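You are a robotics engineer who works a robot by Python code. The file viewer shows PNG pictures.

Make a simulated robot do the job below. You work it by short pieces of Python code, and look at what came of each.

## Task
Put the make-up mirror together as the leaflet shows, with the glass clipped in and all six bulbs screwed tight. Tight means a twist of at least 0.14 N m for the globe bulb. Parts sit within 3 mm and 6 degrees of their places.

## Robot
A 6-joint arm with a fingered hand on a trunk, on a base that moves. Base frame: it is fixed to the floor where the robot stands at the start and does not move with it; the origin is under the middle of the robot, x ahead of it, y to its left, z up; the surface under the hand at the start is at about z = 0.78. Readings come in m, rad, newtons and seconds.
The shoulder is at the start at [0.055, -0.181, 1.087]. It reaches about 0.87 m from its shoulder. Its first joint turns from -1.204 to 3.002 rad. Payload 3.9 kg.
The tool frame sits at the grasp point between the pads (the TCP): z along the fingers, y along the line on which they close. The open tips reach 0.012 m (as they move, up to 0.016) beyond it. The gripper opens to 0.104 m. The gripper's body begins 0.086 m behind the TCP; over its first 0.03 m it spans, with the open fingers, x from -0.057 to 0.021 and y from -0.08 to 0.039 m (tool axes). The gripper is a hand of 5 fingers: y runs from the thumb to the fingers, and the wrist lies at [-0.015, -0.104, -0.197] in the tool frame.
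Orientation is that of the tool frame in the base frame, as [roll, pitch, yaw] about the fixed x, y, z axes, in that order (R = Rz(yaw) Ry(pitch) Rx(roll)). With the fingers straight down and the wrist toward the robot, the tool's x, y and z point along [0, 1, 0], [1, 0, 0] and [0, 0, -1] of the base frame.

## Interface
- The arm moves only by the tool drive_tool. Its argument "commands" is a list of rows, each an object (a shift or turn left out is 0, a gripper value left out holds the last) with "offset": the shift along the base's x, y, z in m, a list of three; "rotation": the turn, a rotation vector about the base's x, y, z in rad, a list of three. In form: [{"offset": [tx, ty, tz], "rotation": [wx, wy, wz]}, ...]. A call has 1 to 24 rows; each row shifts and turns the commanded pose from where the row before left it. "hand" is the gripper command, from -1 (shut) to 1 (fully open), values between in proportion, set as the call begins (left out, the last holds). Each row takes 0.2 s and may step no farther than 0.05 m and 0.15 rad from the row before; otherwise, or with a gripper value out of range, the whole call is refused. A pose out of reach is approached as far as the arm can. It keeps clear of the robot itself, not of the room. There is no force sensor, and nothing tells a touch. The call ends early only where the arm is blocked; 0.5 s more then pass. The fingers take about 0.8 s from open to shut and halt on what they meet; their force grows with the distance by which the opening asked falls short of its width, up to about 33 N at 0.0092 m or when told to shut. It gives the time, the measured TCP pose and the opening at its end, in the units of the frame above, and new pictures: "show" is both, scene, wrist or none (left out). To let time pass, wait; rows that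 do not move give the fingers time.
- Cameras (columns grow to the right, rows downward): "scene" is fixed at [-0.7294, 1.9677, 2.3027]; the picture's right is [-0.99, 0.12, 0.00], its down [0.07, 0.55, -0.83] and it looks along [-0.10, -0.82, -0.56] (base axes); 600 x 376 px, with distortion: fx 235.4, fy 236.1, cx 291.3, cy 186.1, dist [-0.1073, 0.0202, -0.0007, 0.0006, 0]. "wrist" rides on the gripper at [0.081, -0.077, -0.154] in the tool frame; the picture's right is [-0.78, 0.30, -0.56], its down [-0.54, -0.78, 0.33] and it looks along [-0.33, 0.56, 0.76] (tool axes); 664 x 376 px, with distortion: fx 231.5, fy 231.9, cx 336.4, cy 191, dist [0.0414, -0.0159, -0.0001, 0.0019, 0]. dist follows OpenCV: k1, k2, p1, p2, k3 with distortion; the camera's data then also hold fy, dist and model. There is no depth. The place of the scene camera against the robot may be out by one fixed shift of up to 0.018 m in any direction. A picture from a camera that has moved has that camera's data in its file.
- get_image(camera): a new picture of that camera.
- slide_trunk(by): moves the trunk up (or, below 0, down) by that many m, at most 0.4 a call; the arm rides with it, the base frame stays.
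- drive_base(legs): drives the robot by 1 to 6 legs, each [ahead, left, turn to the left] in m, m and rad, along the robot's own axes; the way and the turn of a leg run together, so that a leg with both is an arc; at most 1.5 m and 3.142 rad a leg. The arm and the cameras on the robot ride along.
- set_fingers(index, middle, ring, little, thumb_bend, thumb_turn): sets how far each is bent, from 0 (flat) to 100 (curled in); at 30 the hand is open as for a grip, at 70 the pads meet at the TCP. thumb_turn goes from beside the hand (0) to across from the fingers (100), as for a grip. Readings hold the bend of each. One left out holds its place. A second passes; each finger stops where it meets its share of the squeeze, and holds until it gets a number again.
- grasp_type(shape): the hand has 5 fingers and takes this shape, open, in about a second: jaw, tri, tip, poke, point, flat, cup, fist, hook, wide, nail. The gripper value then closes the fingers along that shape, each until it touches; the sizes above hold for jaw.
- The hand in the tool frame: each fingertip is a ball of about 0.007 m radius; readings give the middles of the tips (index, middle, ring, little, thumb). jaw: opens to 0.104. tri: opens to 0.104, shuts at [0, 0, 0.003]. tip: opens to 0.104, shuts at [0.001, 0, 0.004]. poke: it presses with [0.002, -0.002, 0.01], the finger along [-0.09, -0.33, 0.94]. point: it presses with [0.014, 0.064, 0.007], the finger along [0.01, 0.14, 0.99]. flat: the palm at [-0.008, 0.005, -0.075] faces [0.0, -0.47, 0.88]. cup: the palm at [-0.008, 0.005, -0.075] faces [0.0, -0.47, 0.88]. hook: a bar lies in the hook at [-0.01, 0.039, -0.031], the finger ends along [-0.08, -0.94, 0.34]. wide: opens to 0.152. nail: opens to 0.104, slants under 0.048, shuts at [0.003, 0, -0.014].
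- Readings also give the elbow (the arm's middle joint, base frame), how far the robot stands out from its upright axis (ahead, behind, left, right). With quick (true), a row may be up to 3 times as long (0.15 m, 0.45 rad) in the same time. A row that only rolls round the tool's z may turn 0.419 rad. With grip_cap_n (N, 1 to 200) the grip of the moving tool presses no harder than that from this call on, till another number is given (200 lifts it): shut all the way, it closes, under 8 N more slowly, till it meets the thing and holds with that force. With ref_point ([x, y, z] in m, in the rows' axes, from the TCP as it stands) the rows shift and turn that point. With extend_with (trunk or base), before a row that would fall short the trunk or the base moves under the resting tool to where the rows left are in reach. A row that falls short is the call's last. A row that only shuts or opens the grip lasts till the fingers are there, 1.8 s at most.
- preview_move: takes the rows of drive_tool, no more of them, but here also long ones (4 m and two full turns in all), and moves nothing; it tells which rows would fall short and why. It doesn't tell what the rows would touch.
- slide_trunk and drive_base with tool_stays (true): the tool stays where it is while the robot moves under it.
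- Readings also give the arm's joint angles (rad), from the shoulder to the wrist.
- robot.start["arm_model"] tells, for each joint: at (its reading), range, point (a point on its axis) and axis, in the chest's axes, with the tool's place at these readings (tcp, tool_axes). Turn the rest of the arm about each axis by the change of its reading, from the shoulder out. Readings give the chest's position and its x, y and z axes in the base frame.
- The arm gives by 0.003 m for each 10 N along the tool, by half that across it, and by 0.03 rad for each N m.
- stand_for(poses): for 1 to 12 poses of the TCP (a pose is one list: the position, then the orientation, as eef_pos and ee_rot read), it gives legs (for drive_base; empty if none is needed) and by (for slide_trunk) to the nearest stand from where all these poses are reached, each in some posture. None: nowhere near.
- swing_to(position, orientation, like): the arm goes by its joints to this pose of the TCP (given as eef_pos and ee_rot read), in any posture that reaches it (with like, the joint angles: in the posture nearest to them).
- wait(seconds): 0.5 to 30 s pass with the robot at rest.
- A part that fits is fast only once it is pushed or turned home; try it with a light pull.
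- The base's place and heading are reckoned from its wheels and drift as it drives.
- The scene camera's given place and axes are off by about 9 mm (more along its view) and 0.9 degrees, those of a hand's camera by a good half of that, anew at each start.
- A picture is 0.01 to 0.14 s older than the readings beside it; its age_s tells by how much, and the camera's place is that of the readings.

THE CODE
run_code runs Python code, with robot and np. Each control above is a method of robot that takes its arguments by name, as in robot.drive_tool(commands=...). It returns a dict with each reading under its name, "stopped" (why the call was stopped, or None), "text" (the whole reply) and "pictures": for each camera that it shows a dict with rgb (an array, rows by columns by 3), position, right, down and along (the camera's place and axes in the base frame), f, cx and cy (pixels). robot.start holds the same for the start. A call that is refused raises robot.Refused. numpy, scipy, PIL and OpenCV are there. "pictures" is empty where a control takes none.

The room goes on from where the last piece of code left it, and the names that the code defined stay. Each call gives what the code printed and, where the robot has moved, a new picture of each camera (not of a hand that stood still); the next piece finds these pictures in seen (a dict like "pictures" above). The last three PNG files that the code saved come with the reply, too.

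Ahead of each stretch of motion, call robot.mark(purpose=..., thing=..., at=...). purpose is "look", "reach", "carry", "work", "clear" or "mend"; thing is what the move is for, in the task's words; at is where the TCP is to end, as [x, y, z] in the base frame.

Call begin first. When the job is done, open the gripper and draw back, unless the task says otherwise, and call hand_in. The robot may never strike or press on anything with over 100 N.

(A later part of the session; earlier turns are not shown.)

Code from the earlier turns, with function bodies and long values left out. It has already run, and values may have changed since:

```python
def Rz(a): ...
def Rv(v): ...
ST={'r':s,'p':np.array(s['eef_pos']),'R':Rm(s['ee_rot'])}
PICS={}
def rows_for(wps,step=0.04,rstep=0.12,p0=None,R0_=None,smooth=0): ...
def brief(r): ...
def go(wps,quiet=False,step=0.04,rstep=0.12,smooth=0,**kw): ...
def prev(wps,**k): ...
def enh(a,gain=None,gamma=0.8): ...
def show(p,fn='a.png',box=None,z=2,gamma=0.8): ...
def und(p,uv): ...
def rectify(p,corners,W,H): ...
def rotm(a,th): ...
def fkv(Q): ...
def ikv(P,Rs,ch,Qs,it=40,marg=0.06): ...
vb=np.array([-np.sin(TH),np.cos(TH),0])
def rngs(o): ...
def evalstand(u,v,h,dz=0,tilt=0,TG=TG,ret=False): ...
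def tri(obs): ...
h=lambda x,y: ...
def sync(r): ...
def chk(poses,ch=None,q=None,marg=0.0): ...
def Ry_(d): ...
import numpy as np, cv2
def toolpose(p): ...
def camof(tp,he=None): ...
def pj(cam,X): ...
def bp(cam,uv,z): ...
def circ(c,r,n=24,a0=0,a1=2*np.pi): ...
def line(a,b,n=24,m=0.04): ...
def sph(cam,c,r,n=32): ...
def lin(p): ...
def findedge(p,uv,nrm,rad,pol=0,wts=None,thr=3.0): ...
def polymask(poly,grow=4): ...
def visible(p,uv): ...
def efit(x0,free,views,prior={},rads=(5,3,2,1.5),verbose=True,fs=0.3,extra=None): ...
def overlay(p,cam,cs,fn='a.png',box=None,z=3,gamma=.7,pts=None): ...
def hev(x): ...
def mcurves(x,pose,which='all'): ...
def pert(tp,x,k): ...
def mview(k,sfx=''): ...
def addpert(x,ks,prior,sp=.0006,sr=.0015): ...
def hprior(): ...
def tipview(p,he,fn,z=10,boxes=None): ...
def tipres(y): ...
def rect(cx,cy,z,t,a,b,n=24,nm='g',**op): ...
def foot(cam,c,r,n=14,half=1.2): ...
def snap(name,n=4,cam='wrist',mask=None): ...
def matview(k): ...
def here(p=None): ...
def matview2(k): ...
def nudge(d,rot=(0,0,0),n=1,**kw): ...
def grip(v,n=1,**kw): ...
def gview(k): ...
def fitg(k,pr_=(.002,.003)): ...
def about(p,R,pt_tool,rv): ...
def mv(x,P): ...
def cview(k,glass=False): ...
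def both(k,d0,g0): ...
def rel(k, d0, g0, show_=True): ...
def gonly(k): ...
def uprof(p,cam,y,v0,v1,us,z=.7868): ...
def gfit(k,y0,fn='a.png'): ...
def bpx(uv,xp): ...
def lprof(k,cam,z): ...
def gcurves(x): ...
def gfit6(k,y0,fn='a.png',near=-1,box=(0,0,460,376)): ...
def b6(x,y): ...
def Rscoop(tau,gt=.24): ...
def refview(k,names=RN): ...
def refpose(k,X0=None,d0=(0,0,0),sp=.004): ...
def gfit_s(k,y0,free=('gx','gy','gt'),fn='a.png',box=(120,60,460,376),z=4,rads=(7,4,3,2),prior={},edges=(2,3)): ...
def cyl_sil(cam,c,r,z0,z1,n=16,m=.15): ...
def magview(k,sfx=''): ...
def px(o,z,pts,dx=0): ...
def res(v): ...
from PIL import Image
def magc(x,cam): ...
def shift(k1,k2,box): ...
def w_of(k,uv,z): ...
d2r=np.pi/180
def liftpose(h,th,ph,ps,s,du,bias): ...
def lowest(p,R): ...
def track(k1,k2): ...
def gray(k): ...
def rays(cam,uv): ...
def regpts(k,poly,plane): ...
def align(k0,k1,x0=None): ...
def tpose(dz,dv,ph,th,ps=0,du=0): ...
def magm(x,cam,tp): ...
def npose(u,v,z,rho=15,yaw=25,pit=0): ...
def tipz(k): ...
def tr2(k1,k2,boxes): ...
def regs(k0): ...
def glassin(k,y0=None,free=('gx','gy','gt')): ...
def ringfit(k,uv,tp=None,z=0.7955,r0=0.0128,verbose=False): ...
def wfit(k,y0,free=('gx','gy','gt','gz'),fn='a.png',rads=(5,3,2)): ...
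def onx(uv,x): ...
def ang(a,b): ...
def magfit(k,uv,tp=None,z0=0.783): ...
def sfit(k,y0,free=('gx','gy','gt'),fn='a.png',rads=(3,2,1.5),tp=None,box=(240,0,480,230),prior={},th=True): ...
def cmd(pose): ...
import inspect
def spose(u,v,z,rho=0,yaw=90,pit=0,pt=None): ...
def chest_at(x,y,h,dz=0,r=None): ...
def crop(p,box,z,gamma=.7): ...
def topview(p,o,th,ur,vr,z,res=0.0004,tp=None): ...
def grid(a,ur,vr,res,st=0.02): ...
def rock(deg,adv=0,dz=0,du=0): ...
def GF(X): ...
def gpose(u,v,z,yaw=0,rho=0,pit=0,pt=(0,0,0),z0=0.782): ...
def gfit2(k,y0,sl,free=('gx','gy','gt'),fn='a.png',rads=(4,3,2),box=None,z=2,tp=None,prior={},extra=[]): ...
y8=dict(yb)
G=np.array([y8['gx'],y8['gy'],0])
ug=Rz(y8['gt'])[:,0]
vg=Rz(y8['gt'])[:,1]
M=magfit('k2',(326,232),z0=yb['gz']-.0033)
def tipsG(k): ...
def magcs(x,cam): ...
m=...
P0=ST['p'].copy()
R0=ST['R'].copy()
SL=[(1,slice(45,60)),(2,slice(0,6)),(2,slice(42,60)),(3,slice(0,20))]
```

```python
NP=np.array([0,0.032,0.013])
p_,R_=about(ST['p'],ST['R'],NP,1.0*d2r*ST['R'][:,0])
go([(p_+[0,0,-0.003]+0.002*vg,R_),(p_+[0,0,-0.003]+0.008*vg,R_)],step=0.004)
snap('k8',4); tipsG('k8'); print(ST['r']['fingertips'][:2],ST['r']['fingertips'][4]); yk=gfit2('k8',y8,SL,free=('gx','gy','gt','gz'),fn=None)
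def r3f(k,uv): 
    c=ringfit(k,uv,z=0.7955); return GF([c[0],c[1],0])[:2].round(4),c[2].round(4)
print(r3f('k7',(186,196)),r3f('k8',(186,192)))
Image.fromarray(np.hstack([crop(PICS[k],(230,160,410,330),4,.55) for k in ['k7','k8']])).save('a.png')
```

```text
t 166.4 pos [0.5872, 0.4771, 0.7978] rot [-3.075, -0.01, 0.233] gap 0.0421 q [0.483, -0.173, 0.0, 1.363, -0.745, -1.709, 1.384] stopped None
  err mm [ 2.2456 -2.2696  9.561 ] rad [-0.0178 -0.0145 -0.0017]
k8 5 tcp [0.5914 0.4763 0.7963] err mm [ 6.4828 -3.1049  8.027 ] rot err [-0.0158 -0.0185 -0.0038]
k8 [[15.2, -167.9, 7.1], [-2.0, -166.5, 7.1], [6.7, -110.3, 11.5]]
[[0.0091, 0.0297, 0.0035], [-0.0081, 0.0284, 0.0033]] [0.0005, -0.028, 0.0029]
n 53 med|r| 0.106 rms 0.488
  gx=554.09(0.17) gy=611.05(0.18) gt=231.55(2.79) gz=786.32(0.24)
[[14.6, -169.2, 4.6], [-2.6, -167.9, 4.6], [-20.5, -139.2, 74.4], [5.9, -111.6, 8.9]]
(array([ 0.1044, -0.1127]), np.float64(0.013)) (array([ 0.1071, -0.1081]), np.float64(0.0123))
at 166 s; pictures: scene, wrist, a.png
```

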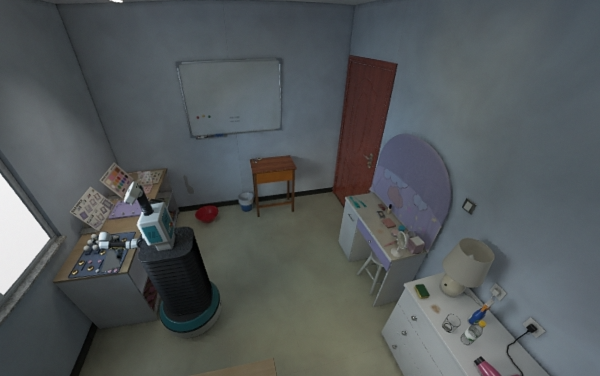

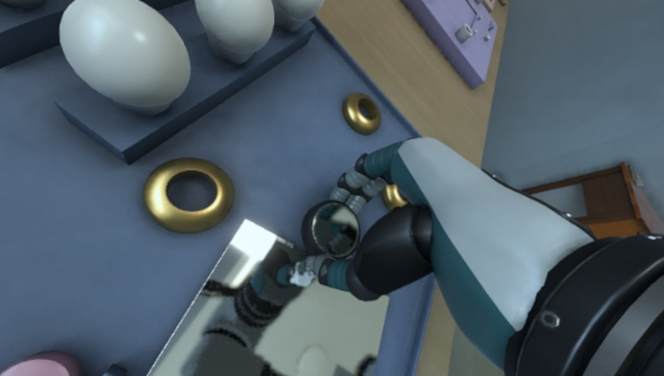

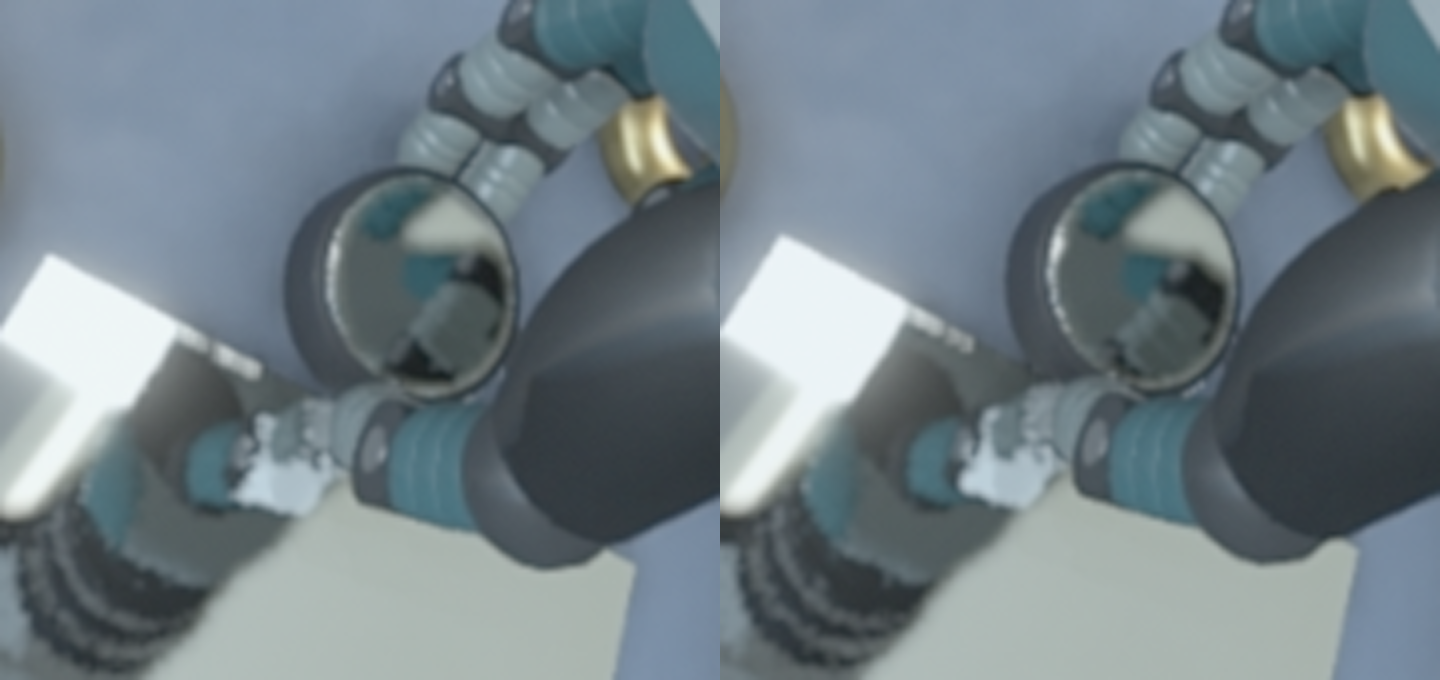

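```python
Pc0,Rc0=ST['p'].copy(),ST['R'].copy()
def rock(deg,adv=0,dz=0,du=0,yaw=0):
    p_,R_=about(Pc0,Rc0,NP,deg*d2r*Rc0[:,0]); p_,R_=about(p_,R_,NP,yaw*d2r*np.array([0,0,1.]))
    return p_+adv*vg+du*ug+[0,0,dz],R_
r=go([rock(2,0.0012),rock(7,0.002)],rstep=0.045)
snap('k9',3); tipsG('k9'); print(ST['r']['fingertips'][:2],ST['r']['fingertips'][4])
Image.fromarray(np.hstack([crop(PICS[k],(130,150,430,376),3,.55) for k in ['k8','k9']])).save('a.png')
```

```text
t 167.4 pos [0.5882, 0.4767, 0.8005] rot [-2.951, -0.009, 0.233] gap 0.0403 q [0.501, -0.126, 0.0, 1.408, -0.583, -1.78, 1.363] stopped None
  err mm [ 3.2081 -2.527   8.6314] rad [-0.0162 -0.0131 -0.0017]
k9 4 tcp [0.5905 0.4767 0.7994] err mm [ 5.527  -2.4798  7.5673] rot err [-0.0128 -0.0154 -0.0059]
k9 [[14.2, -165.2, 8.2], [-3.3, -162.2, 7.7], [5.5, -110.8, 17.5]]
[[0.0089, 0.0283, 0.0021], [-0.0086, 0.0255, 0.003]] [0.0001, -0.0268, 0.0033]
at 167 s; pictures: scene, wrist, a.png
```

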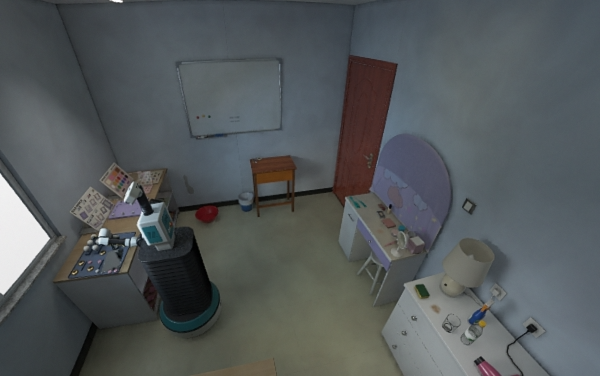

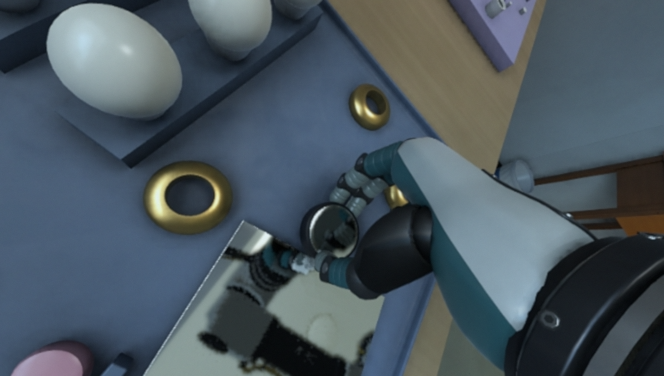

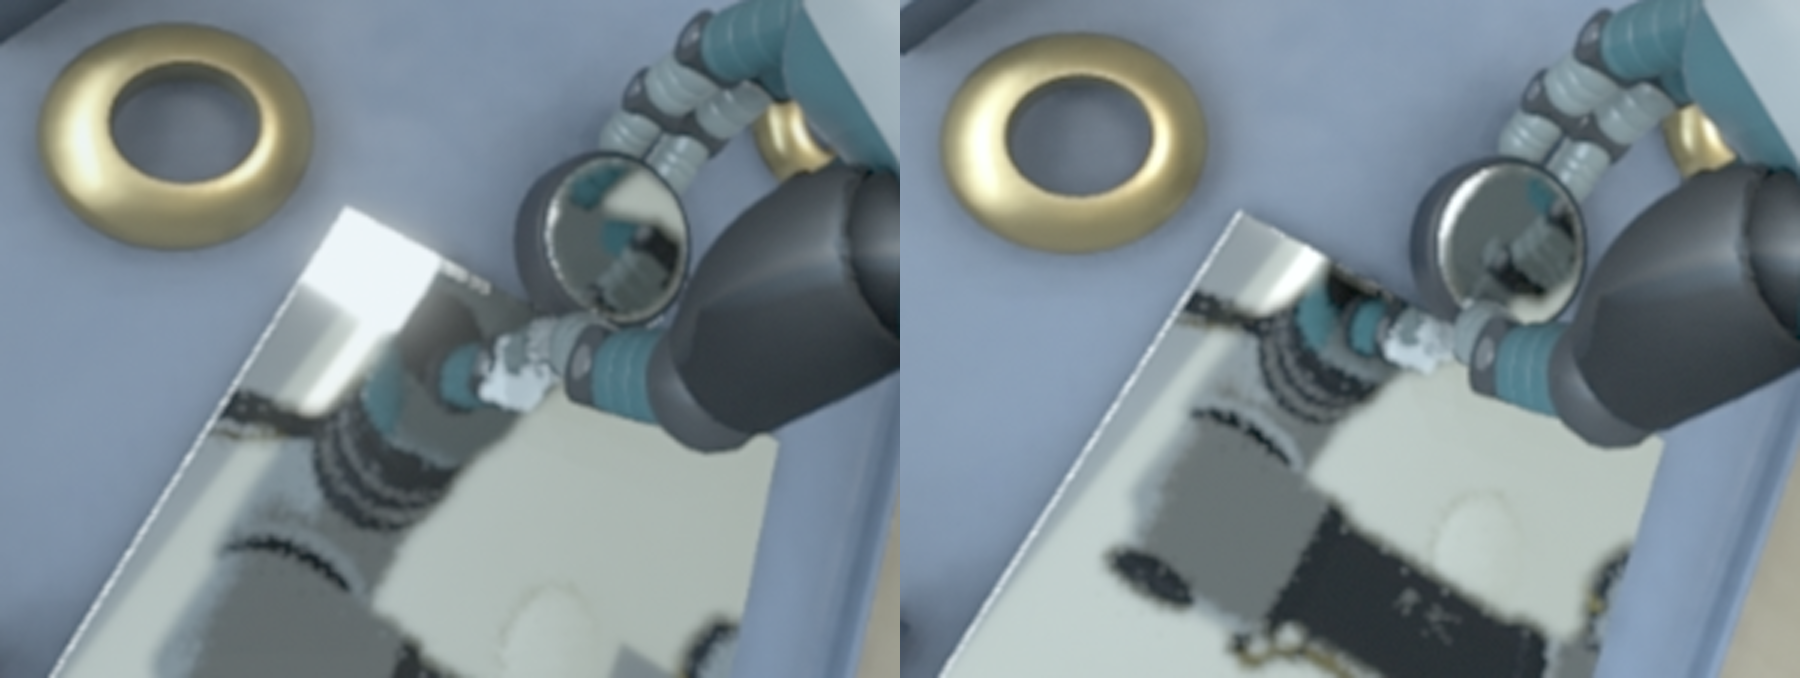

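```python
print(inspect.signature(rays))
def refl(k,uv):
    cam=camof(toolpose(PICS[k])); d=np.array(rays(cam,[uv])); d=d.reshape(-1,3)[-1]; d=d/np.linalg.norm(d); return d
def lampfind(k,uv,w=22):
    a=PICS[k]['rgb'].mean(-1); return a[int(uv[1])-w:int(uv[1])+w,int(uv[0])-w:int(uv[0])+w]
for k,uv in [('k8',(311.7,359.5)),('k9',(322.7,329.3))]:
    d=refl(k,uv); print(k,(d*[1,1,-1])@Rz(y8['gt']))
Image.fromarray(np.hstack([crop(PICS[k],(270,290,370,376),5,1.5) for k in ['k2','k7','k8','k9']])).save('a.png')
Image.fromarray(np.hstack([crop(PICS[k],(280,190,380,290),8,.55) for k in ['k8','k9']])).save('b.png')
UR=(-.1,.15); VR=(-.22,0.0)
Image.fromarray(np.hstack([grid(topview(PICS[k],G,y8['gt'],UR,VR,0.7865,res=.0003),UR,VR,.0003) for k in ['k8','k9']])).save('c.png')
```

```text
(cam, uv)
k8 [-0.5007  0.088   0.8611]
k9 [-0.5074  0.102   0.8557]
at 167 s; pictures: a.png, b.png, c.png
```

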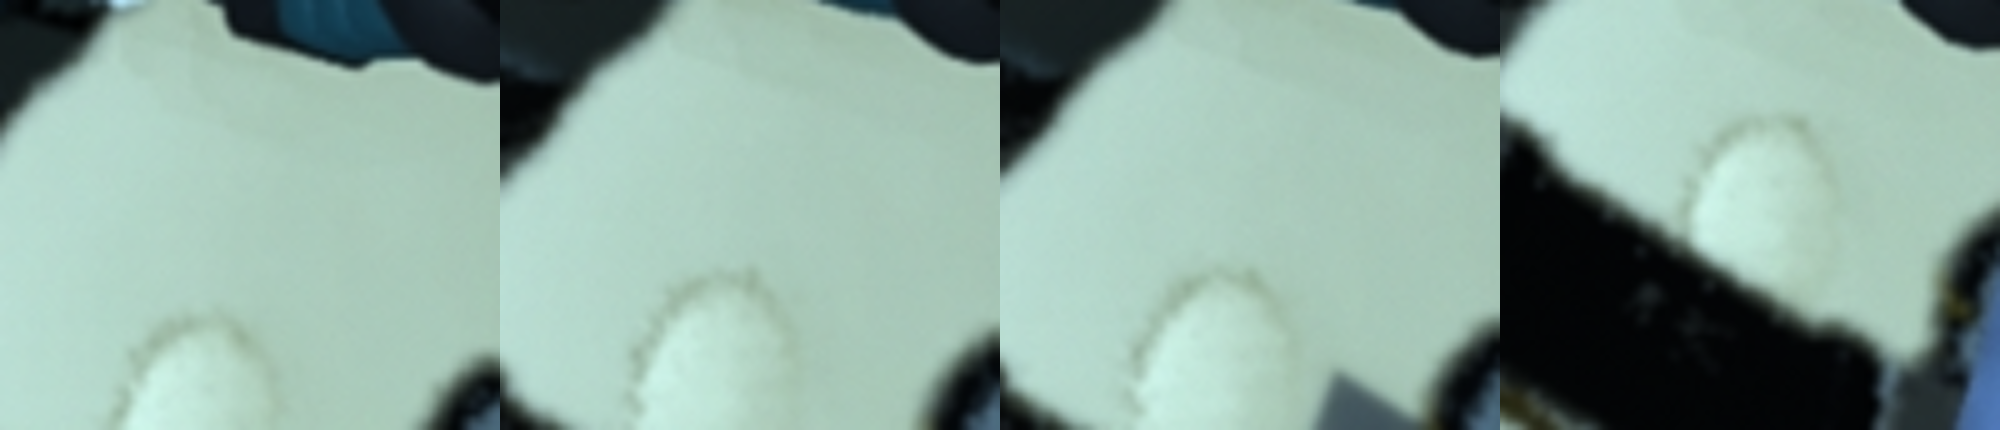

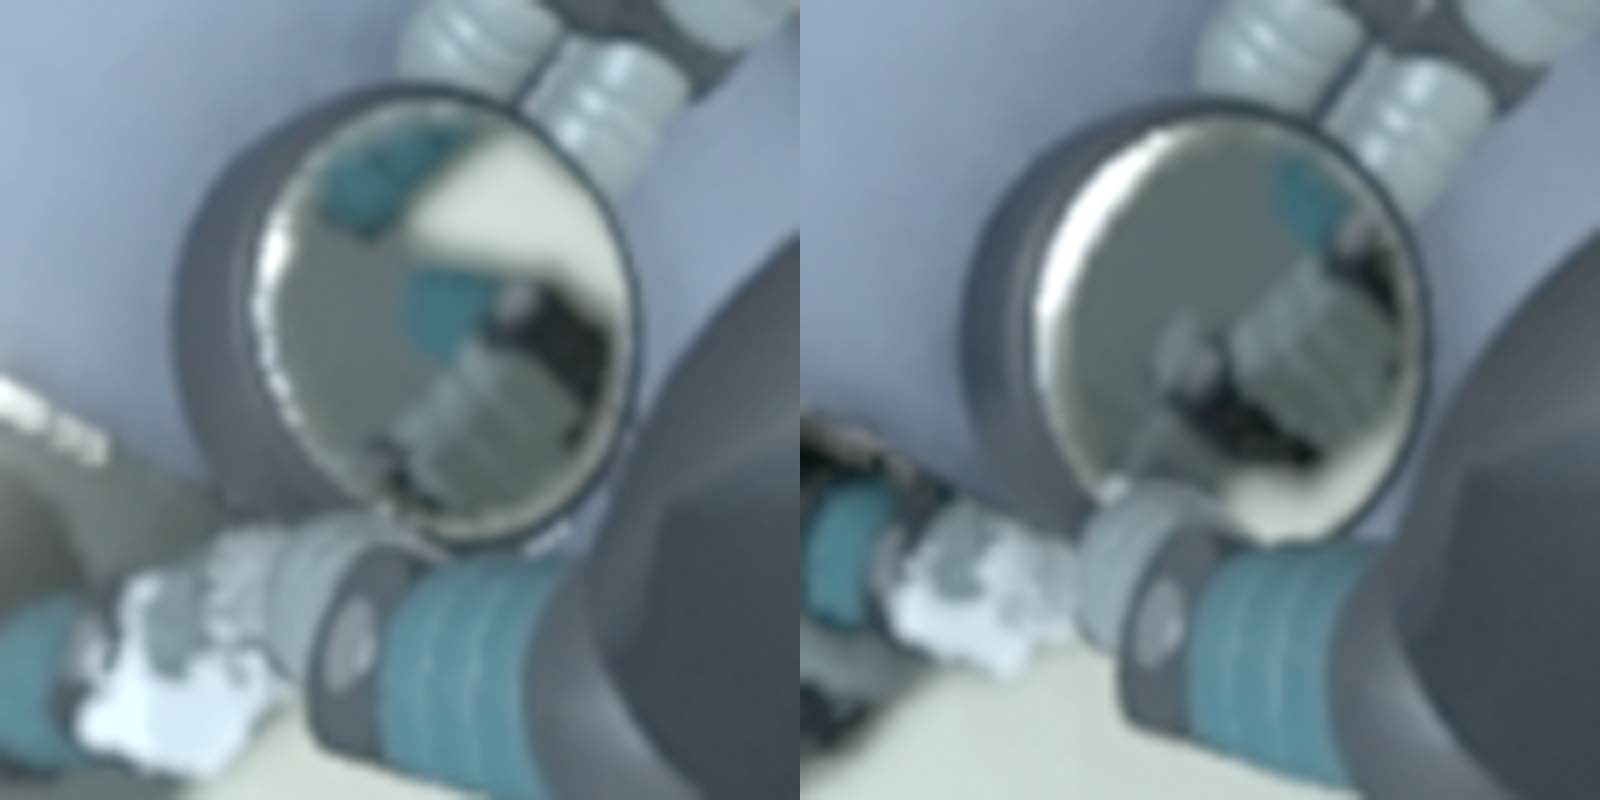

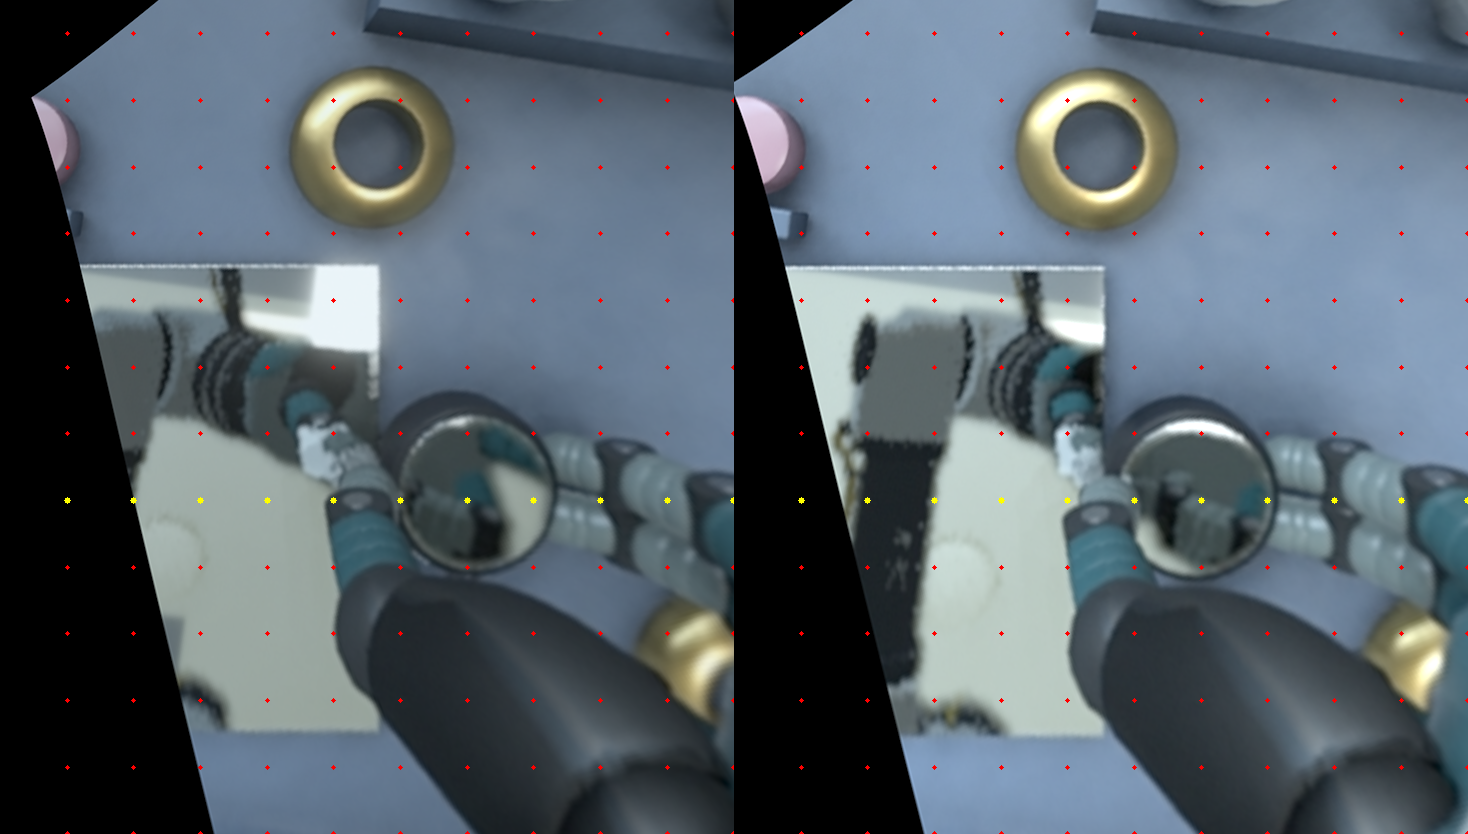

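```python
r=go([rock(3,-0.002),rock(-2,-0.003)],rstep=0.06,hand=0.02)
snap('k10',3); tipsG('k10')
r=grip(-1,n=1,grip_cap_n=200)
snap('k11',4); tipsG('k11'); yk=gfit2('k11',y8,SL,free=('gx','gy','gt','gz'),fn=None)
Image.fromarray(np.hstack([crop(PICS[k],(260,170,400,310),4,.55) for k in ['k7','k10','k11']])).save('a.png')
```

```text
t 168.7 pos [0.587, 0.4783, 0.7972] rot [-3.095, -0.01, 0.239] gap 0.057 q [0.482, -0.18, 0.0, 1.354, -0.768, -1.695, 1.386] stopped None
  err mm [ 1.4764  1.3334 10.0436] rad [-0.0033 -0.0111  0.0044]
k10 4 tcp [0.5902 0.4781 0.797 ] err mm [4.6908 1.1432 9.8395] rot err [-0.0027 -0.0144  0.0018]
k10 [[13.6, -171.5, 6.5], [-2.1, -172.7, 7.3], [4.5, -100.2, 12.0]]
t 171.2 pos [0.5884, 0.4788, 0.7974] rot [-3.08, -0.011, 0.239] gap 0.0356 q [0.482, -0.175, 0.0, 1.36, -0.75, -1.702, 1.384] stopped None
  tips [[0.0096, 0.0258, 0.0044], [-0.011, 0.0252, 0.0048], [-0.0247, -0.0065, -0.0634], [-0.0355, -0.0068, -0.068], [0.0011, -0.0297, 0.0035]] [56.0, 57.0, 100.0, 100.0, 55.0, 100.0]
k11 5 tcp [0.5916 0.4776 0.7963] err mm [6.0566 0.6545 9.132 ] rot err [ 0.0126 -0.0112  0.0039]
k11 [[16.4, -162.6, 6.6], [-4.2, -162.1, 6.0], [7.5, -107.3, 10.8]]
n 39 med|r| 0.125 rms 0.7
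  gx=553.52(0.23) gy=611.47(0.40) gt=232.42(4.41) gz=786.82(0.27)
[[16.0, -164.4, 3.6], [-4.6, -163.9, 3.0], [-19.4, -136.6, 72.8], [7.2, -109.2, 7.8]]
at 171 s; pictures: scene, wrist, a.png
```

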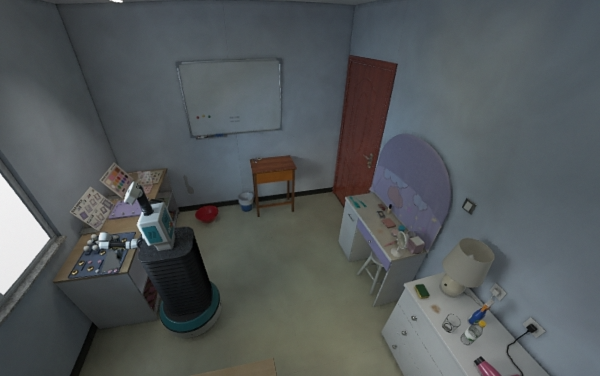

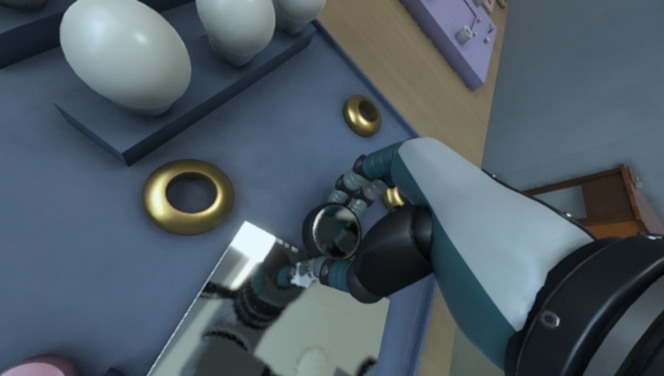

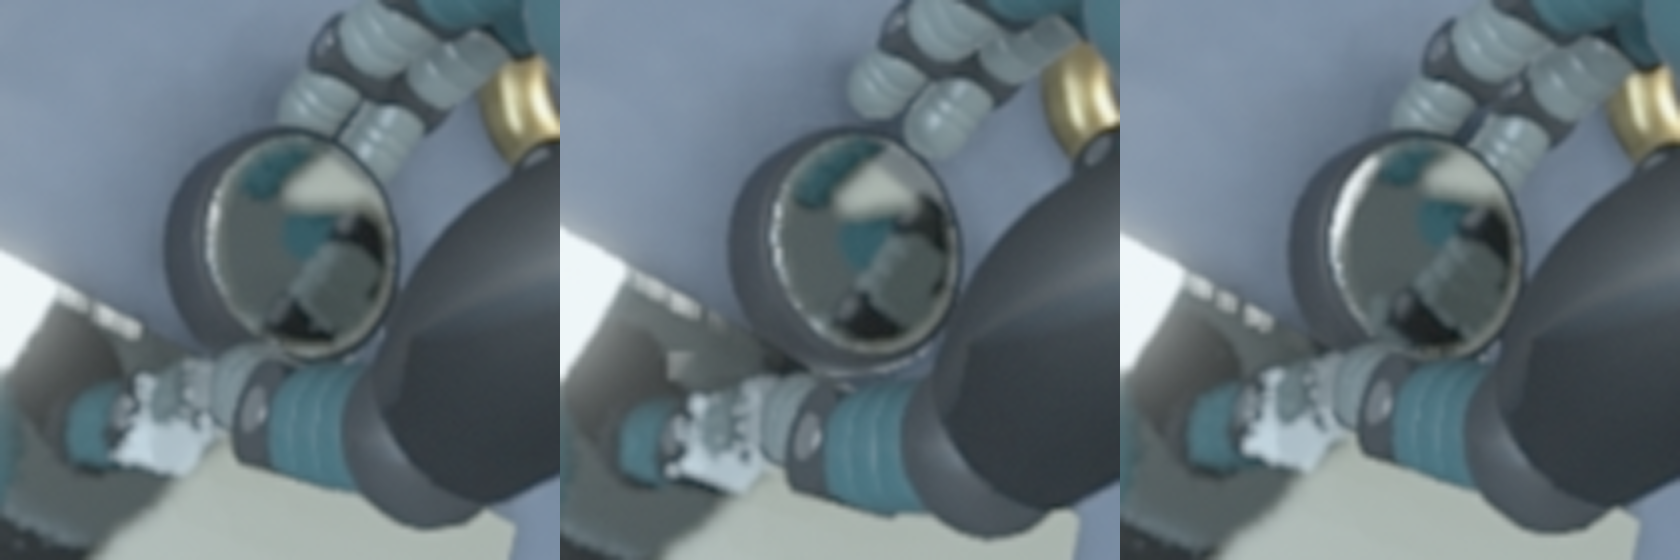

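```python
Pc0,Rc0=ST['p'].copy(),ST['R'].copy()
r=go([rock(1,0.0025),rock(9,0.003)],rstep=0.05)
snap('k12',3); tipsG('k12'); print(ST['r']['fingertips'][:2],ST['r']['fingertips'][4])
UR=(-.1,.15); VR=(-.22,0.0)
Image.fromarray(np.hstack([grid(topview(PICS[k],G,y8['gt'],UR,VR,0.7865,res=.0003),UR,VR,.0003) for k in ['k11','k12']])).save('c.png')
Image.fromarray(np.hstack([crop(PICS[k],(270,185,390,376),5,.8) for k in ['k11','k12']])).save('b.png')
```

```text
t 172.4 pos [0.5885, 0.4749, 0.8004] rot [-2.934, -0.004, 0.233] gap 0.0321 q [0.508, -0.113, 0.0, 1.408, -0.555, -1.789, 1.36] stopped None
  err mm [ 3.0464 -2.381   8.5314] rad [-0.0009 -0.0043 -0.0016]
k12 4 tcp [0.5915 0.4756 0.8007] err mm [ 6.0809 -1.705   8.8437] rot err [ 0.0019 -0.011  -0.0037]
k12 [[15.2, -161.3, 9.2], [-2.3, -161.0, 10.0], [5.2, -116.0, 20.3]]
[[0.0091, 0.0233, 0.003], [-0.0084, 0.0228, 0.0021]] [-0.0009, -0.0233, 0.0015]
at 172 s; pictures: scene, wrist, c.png, b.png
```

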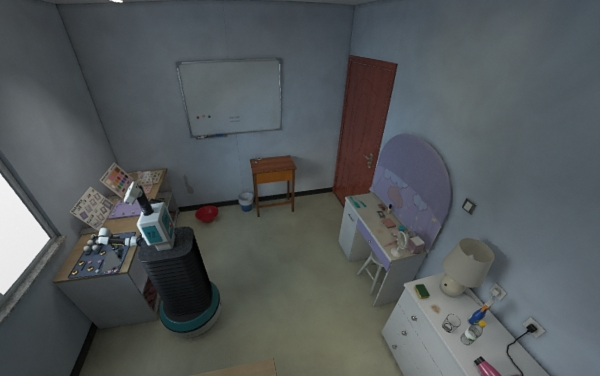

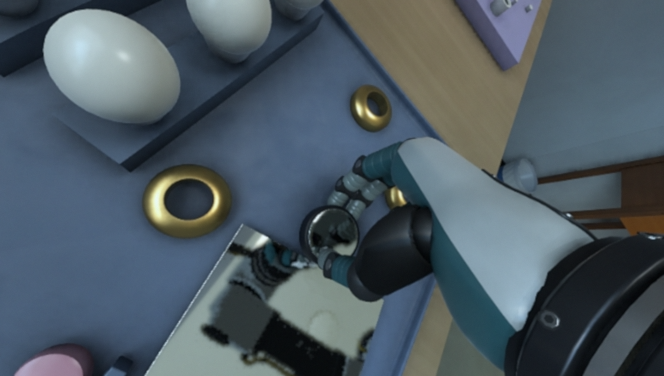

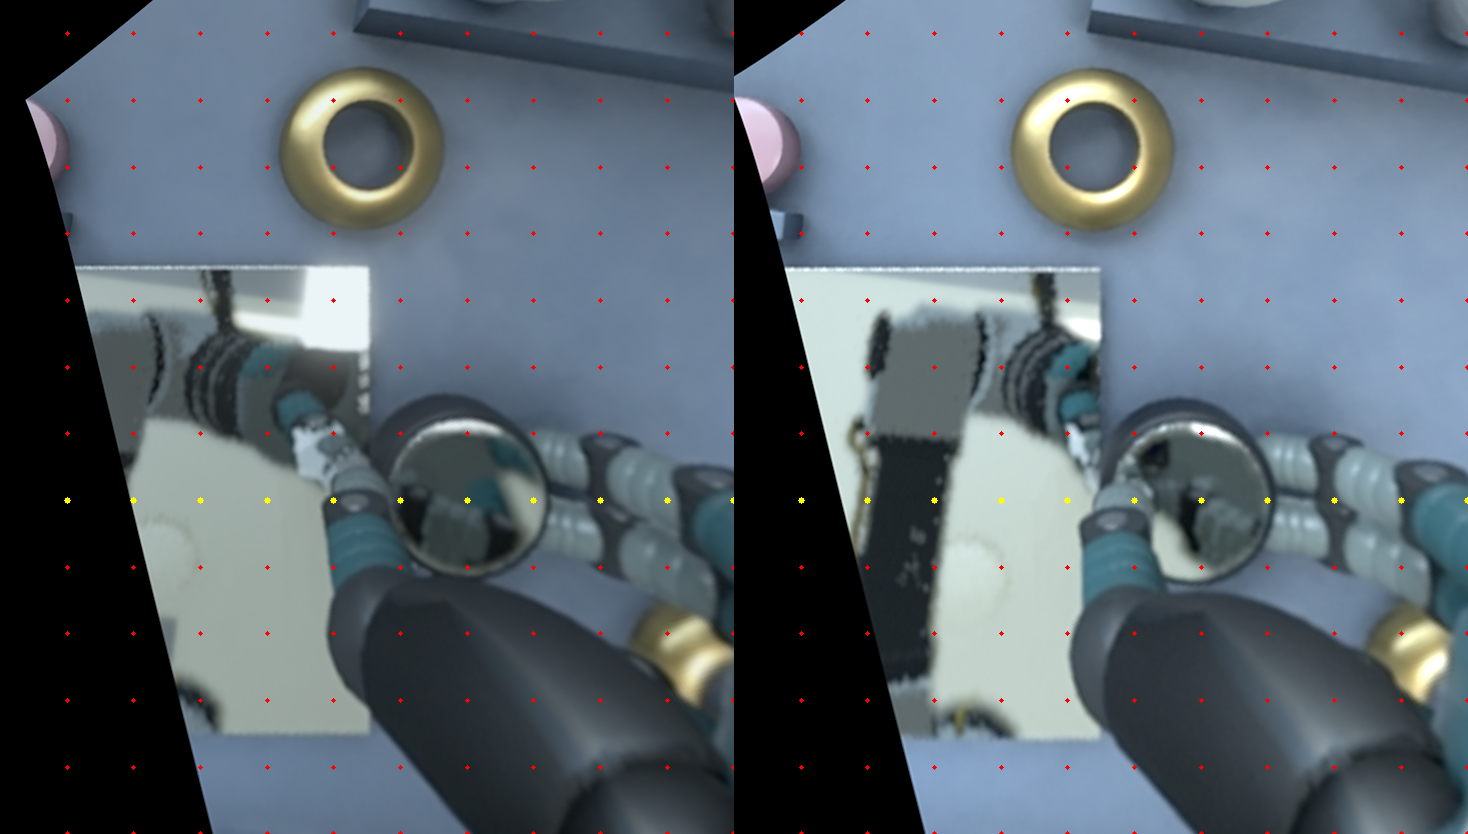

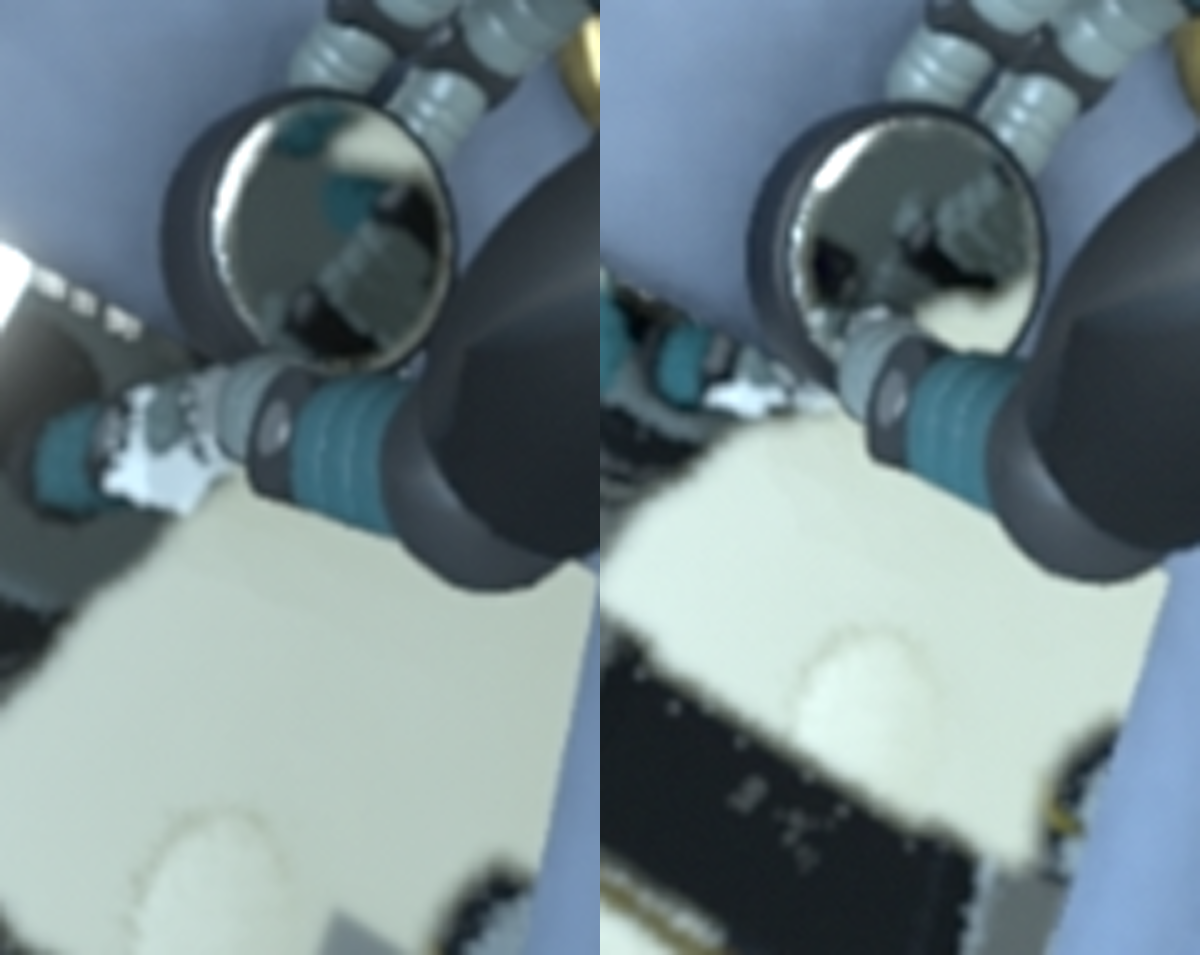

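```python
def cylfit(k,uv,r,h,z0,tp=None,free=('x','y'),fn=None,rads=(5,3,2),arcs=None,verbose=False,box=None,z=6):
    p=PICS[k] if isinstance(k,str) else k; cam=camof(tp or toolpose(p)); c=bp(cam,[uv],z0+h)[0]
    def cs(x):
        d=cam[0]-np.array([x['x'],x['y'],0]); az=np.arctan2(d[1],d[0])
        o=[('top',)+circ([x['x'],x['y'],x['z']+x['h']],x['r'],36)+(dict(),),('bot',)+circ([x['x'],x['y'],x['z']],x['r'],14,az-1.2,az+1.2)+(dict(),)]
        return o
    y=efit(dict(x=c[0],y=c[1],z=z0,r=r,h=h),list(free),[(p,lambda x:(cam,cs(x)))],rads=rads,verbose=verbose)
    if fn:
        u0=pj(cam,np.array([[y['x'],y['y'],y['z']+h/2]]))[0].astype(int); b=box or (max(u0[0]-45,0),max(u0[1]-45,0),min(u0[0]+45,664),min(u0[1]+45,376))
        overlay(p,cam,cs(y),fn,box=b,z=z,gamma=.6)
    return y
kn=cylfit('k1',(102,17),.0122,.018,0.7834,free=('x','y','r','h'),fn='a.png',verbose=True)
c2=cylfit('k1',(230,100),.0133,.011,0.7834,free=('x','y','r','h'),fn='b.png',verbose=True)
KN=np.array([kn['x'],kn['y'],0])+0.008*vg; print(KN,GF(KN))
for yw in (0,20,40):
    print(yw); chk([gpose(*GF(KN)[:2],0.05,yw,-7),gpose(*GF(KN)[:2],0.016,yw,-7)])
```

```text
n 48 med|r| 0.057 rms 0.571
  x=620.35(0.17) y=721.30(0.23) r=12.07(0.08) h=18.29(0.27)
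n 50 med|r| 0.063 rms 0.108
  x=662.95(0.28) y=627.86(0.18) r=13.73(0.12) h=0.05(0.43)
[0.6185 0.7291 0.    ] [0.0908 0.1013 0.    ]
0
[0.619 0.729 0.832] [ 0.57 -0.4   0.    1.33 -0.47 -1.35  0.01] FAIL 0.076
[0.619 0.729 0.798] [ 0.54 -0.4   0.    1.26 -0.45 -1.26  0.03] FAIL 0.061
20
[0.619 0.729 0.832] [ 0.6  -0.4   0.    1.34 -0.22 -1.42 -0.34] FAIL 0.034
[0.619 0.729 0.798] [ 0.58 -0.4   0.    1.27 -0.21 -1.33 -0.34] FAIL 0.020
40
[0.619 0.729 0.832] [ 0.66 -0.38  0.    1.3  -0.   -1.52 -0.66] OK
[0.619 0.729 0.798] [ 0.64 -0.37  0.    1.23  0.01 -1.43 -0.67] OK
at 172 s; pictures: a.png, b.png
```

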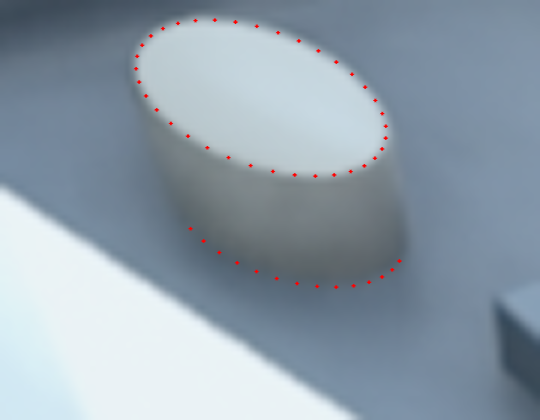

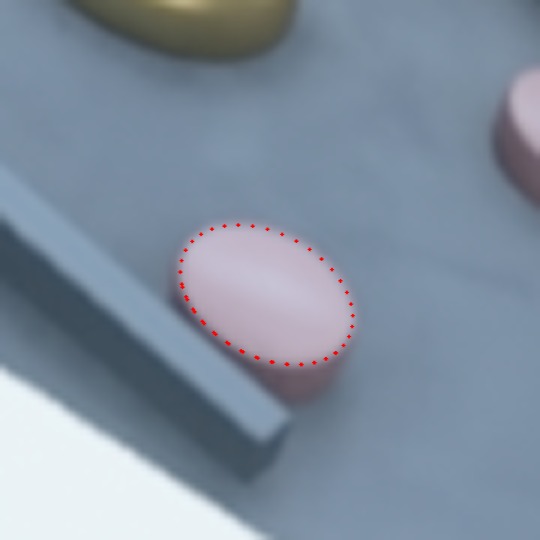

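```python
robot.mark(purpose='mend',thing='magnifier',at=gpose(-0.05,-0.15,0.016,-90)[0].tolist())
t,R=toolpose(PICS['k4']); 
pA,RA=gpose(0.004,-0.139,0.0,-90,-1); pA[2]=0.7965; pA+=[-0.003,0,0]
go([(pA,RA)],hand=0.05,rstep=0.09)
r=grip(-1,n=1,grip_cap_n=10)
pB,RB=gpose(-0.050,-0.150,0.0,-90,-1); pB[2]=0.7985; pB+=[-0.003,0,0]
go([(pA-0.006*vg-0.01*ug+[0,0,0.003],RA),(pB+[0,0,0.001],RB),(pB-[0,0,0.001],RB)],step=0.025)
snap('k13',3)
r=grip(0.1,n=1)
r=nudge([0,0,0.045],n=2)
bx,by,bh=r['robot x, y, heading']
for dv in (0.08,0.11):
    pp=np.array([bx,by,0])+dv*vb; ch=chest_at(pp[0],pp[1],bh); print(dv)
    chk([gpose(*GF(KN)[:2],0.05,0,-7),gpose(*GF(KN)[:2],0.016,0,-7),gpose(0,-0.125,0.016,-90,-7),gpose(0,-0.125,0.04,-90,-30),gpose(0.03,-0.12,0.04,-82,-30),gpose(0.07,0,0.01,0)],ch=ch)
```

```text
t 173.5 pos [0.5875, 0.4786, 0.7986] rot [-3.12, -0.001, 0.238] gap 0.0582 q [0.478, -0.188, 0.0, 1.351, -0.805, -1.695, 1.386] stopped None
  err mm [0.9983 3.3597 2.1   ] rad [ 0.0043 -0.      0.0051]
t 175.0 pos [0.587, 0.4772, 0.7993] rot [-3.12, -0.002, 0.238] gap 0.0412 q [0.476, -0.19, 0.0, 1.353, -0.806, -1.693, 1.386] stopped None
  tips [[0.0089, 0.0263, 0.0037], [-0.0092, 0.024, 0.0039], [-0.0249, -0.0072, -0.0603], [-0.0357, -0.0069, -0.066], [0.0002, -0.0316, 0.0027]] [55.0, 57.0, 98.0, 99.0, 54.0, 100.0]
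t 175.9 pos [0.5473, 0.4583, 0.8029] rot [-3.121, -0.003, 0.237] gap 0.036 q [0.36, -0.18, 0.0, 1.545, -0.81, -1.73, 1.314] stopped None
  err mm [10.8005  6.2282  5.4   ] rad [ 0.0038 -0.0022  0.0041]
k13 4 tcp [0.5514 0.4574 0.802 ] err mm [14.9251  5.3654  4.4856] rot err [ 0.0046 -0.0073  0.0032]
t 177.2 pos [0.5472, 0.4574, 0.8023] rot [-3.125, 0.0, 0.237] gap 0.058 q [0.36, -0.182, 0.0, 1.541, -0.813, -1.728, 1.314] stopped None
  tips [[0.0093, 0.0358, 0.0041], [-0.0085, 0.0353, 0.0043], [-0.0252, -0.0062, -0.0575], [-0.0364, -0.0088, -0.0615], [0.0011, -0.0375, 0.0034]] [47.0, 48.0, 97.0, 97.0, 48.0, 99.0]
t 178.1 pos [0.5491, 0.457, 0.8475] rot [-3.125, -0.001, 0.237] gap 0.058 q [0.415, -0.187, 0.0, 1.613, -0.838, -1.822, 1.227] stopped None
0.08
[0.619 0.729 0.832] [ 0.55 -0.34  0.    1.45 -0.29 -1.44 -0.07] OK
[0.619 0.729 0.798] [ 0.52 -0.33  0.    1.39 -0.27 -1.34 -0.05] OK
[0.582 0.488 0.798] [ 0.49  0.02  0.    1.4  -0.51 -1.74  1.34] OK
[0.582 0.488 0.822] [ 0.56  0.23  0.    1.46  0.09 -1.95  1.38] OK
[0.61  0.5   0.822] [ 0.66  0.19  0.    1.3   0.04 -1.87  1.22] OK
[0.622 0.626 0.792] [ 0.4  -0.08  0.    1.59 -0.   -1.29 -0.11] OK
0.11
[0.619 0.729 0.832] [ 0.55 -0.27  0.    1.49 -0.21 -1.46 -0.08] OK
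[0.619 0.729 0.798] [ 0.51 -0.26  0.    1.42 -0.2  -1.37 -0.07] OK
[0.582 0.488 0.798] [ 0.49  0.09  0.    1.39 -0.44 -1.73  1.33] OK
[0.582 0.488 0.822] [ 0.57  0.3   0.    1.42  0.15 -1.92  1.36] OK
[0.61  0.5   0.822] [ 0.67  0.25  0.    1.26  0.1  -1.85  1.2 ] OK
[0.622 0.626 0.792] [ 0.4   0.01  0.    1.59  0.08 -1.3  -0.11] OK
at 178 s; pictures: scene, wrist
```

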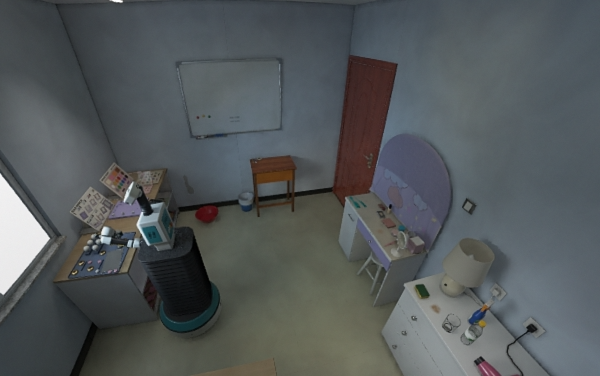

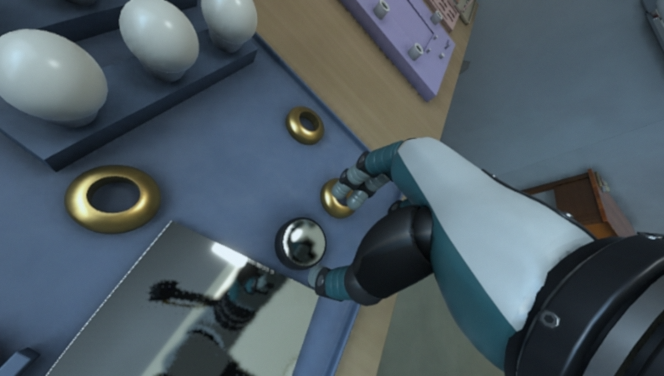

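```python
p=snap('k14',4)
yk=gfit2('k14',y8,[(1,slice(30,60)),(2,slice(0,6)),(2,slice(20,60)),(3,slice(0,35))],free=('gx','gy','gt','gz'),fn=None,rads=(6,4,2))
y8=dict(yk); G=np.array([y8['gx'],y8['gy'],0]); ug=Rz(y8['gt'])[:,0]; vg=Rz(y8['gt'])[:,1]
UR=(-.13,.15); VR=(-.3,0.02)
Image.fromarray(grid(topview(p,G,y8['gt'],UR,VR,0.7845,res=.0004),UR,VR,.0004)).save('c.png')
print(GF(magfit('k14',(302,244),z0=y8['gz']-.0033)))
robot.mark(purpose='reach',thing='dimmer knob, as a tool to raise the glass',at=[KN[0],KN[1],0.8])
dl=Rz(-bh)@(0.09*vb)
r=robot.drive_base(legs=[[float(dl[0]),float(dl[1]),0.0]]); sync(r); print(r['robot x, y, heading'],r['stopped'])
kk=GF(KN)
go([gpose(0.04,0.03,0.068,-35,-4),gpose(kk[0],kk[1],0.045,0,-7)],rstep=0.14,hand=-0.22)
p=snap('k15',5); show(p,'b.png',z=2,gamma=.65)
```

```text
k14 5 tcp [0.5535 0.4567 0.8447] err mm [17.0089  4.6607  2.1796] rot err [ 0.0026 -0.0054  0.003 ]
n 82 med|r| 0.122 rms 0.645
  gx=552.10(0.19) gy=613.01(0.12) gt=231.01(2.59) gz=784.27(0.25)
[[-24.9, -188.1, 55.7], [-42.7, -187.4, 55.8], [-60.2, -146.5, 115.9], [-33.5, -114.9, 57.7]]
[-0.0304 -0.1468  0.    ]
[0.0388, 0.751, 0.119] None
t 180.5 pos [0.5415, 0.5467, 0.8461] rot [-3.12, 0.0, 0.273] gap 0.0445 q [0.412, -0.199, 0.0, 1.618, -0.841, -1.805, 1.197] stopped None
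  err mm [ -77.0035 -182.3874   19.1   ] rad [-0.0565 -0.0956 -1.5274]
k15 6 tcp [0.5441 0.5473 0.8462] err mm [ -74.4185 -181.7687   19.2009] rot err [-0.0538 -0.0975 -1.5295]
at 180 s; pictures: scene, wrist, c.png, b.png
```

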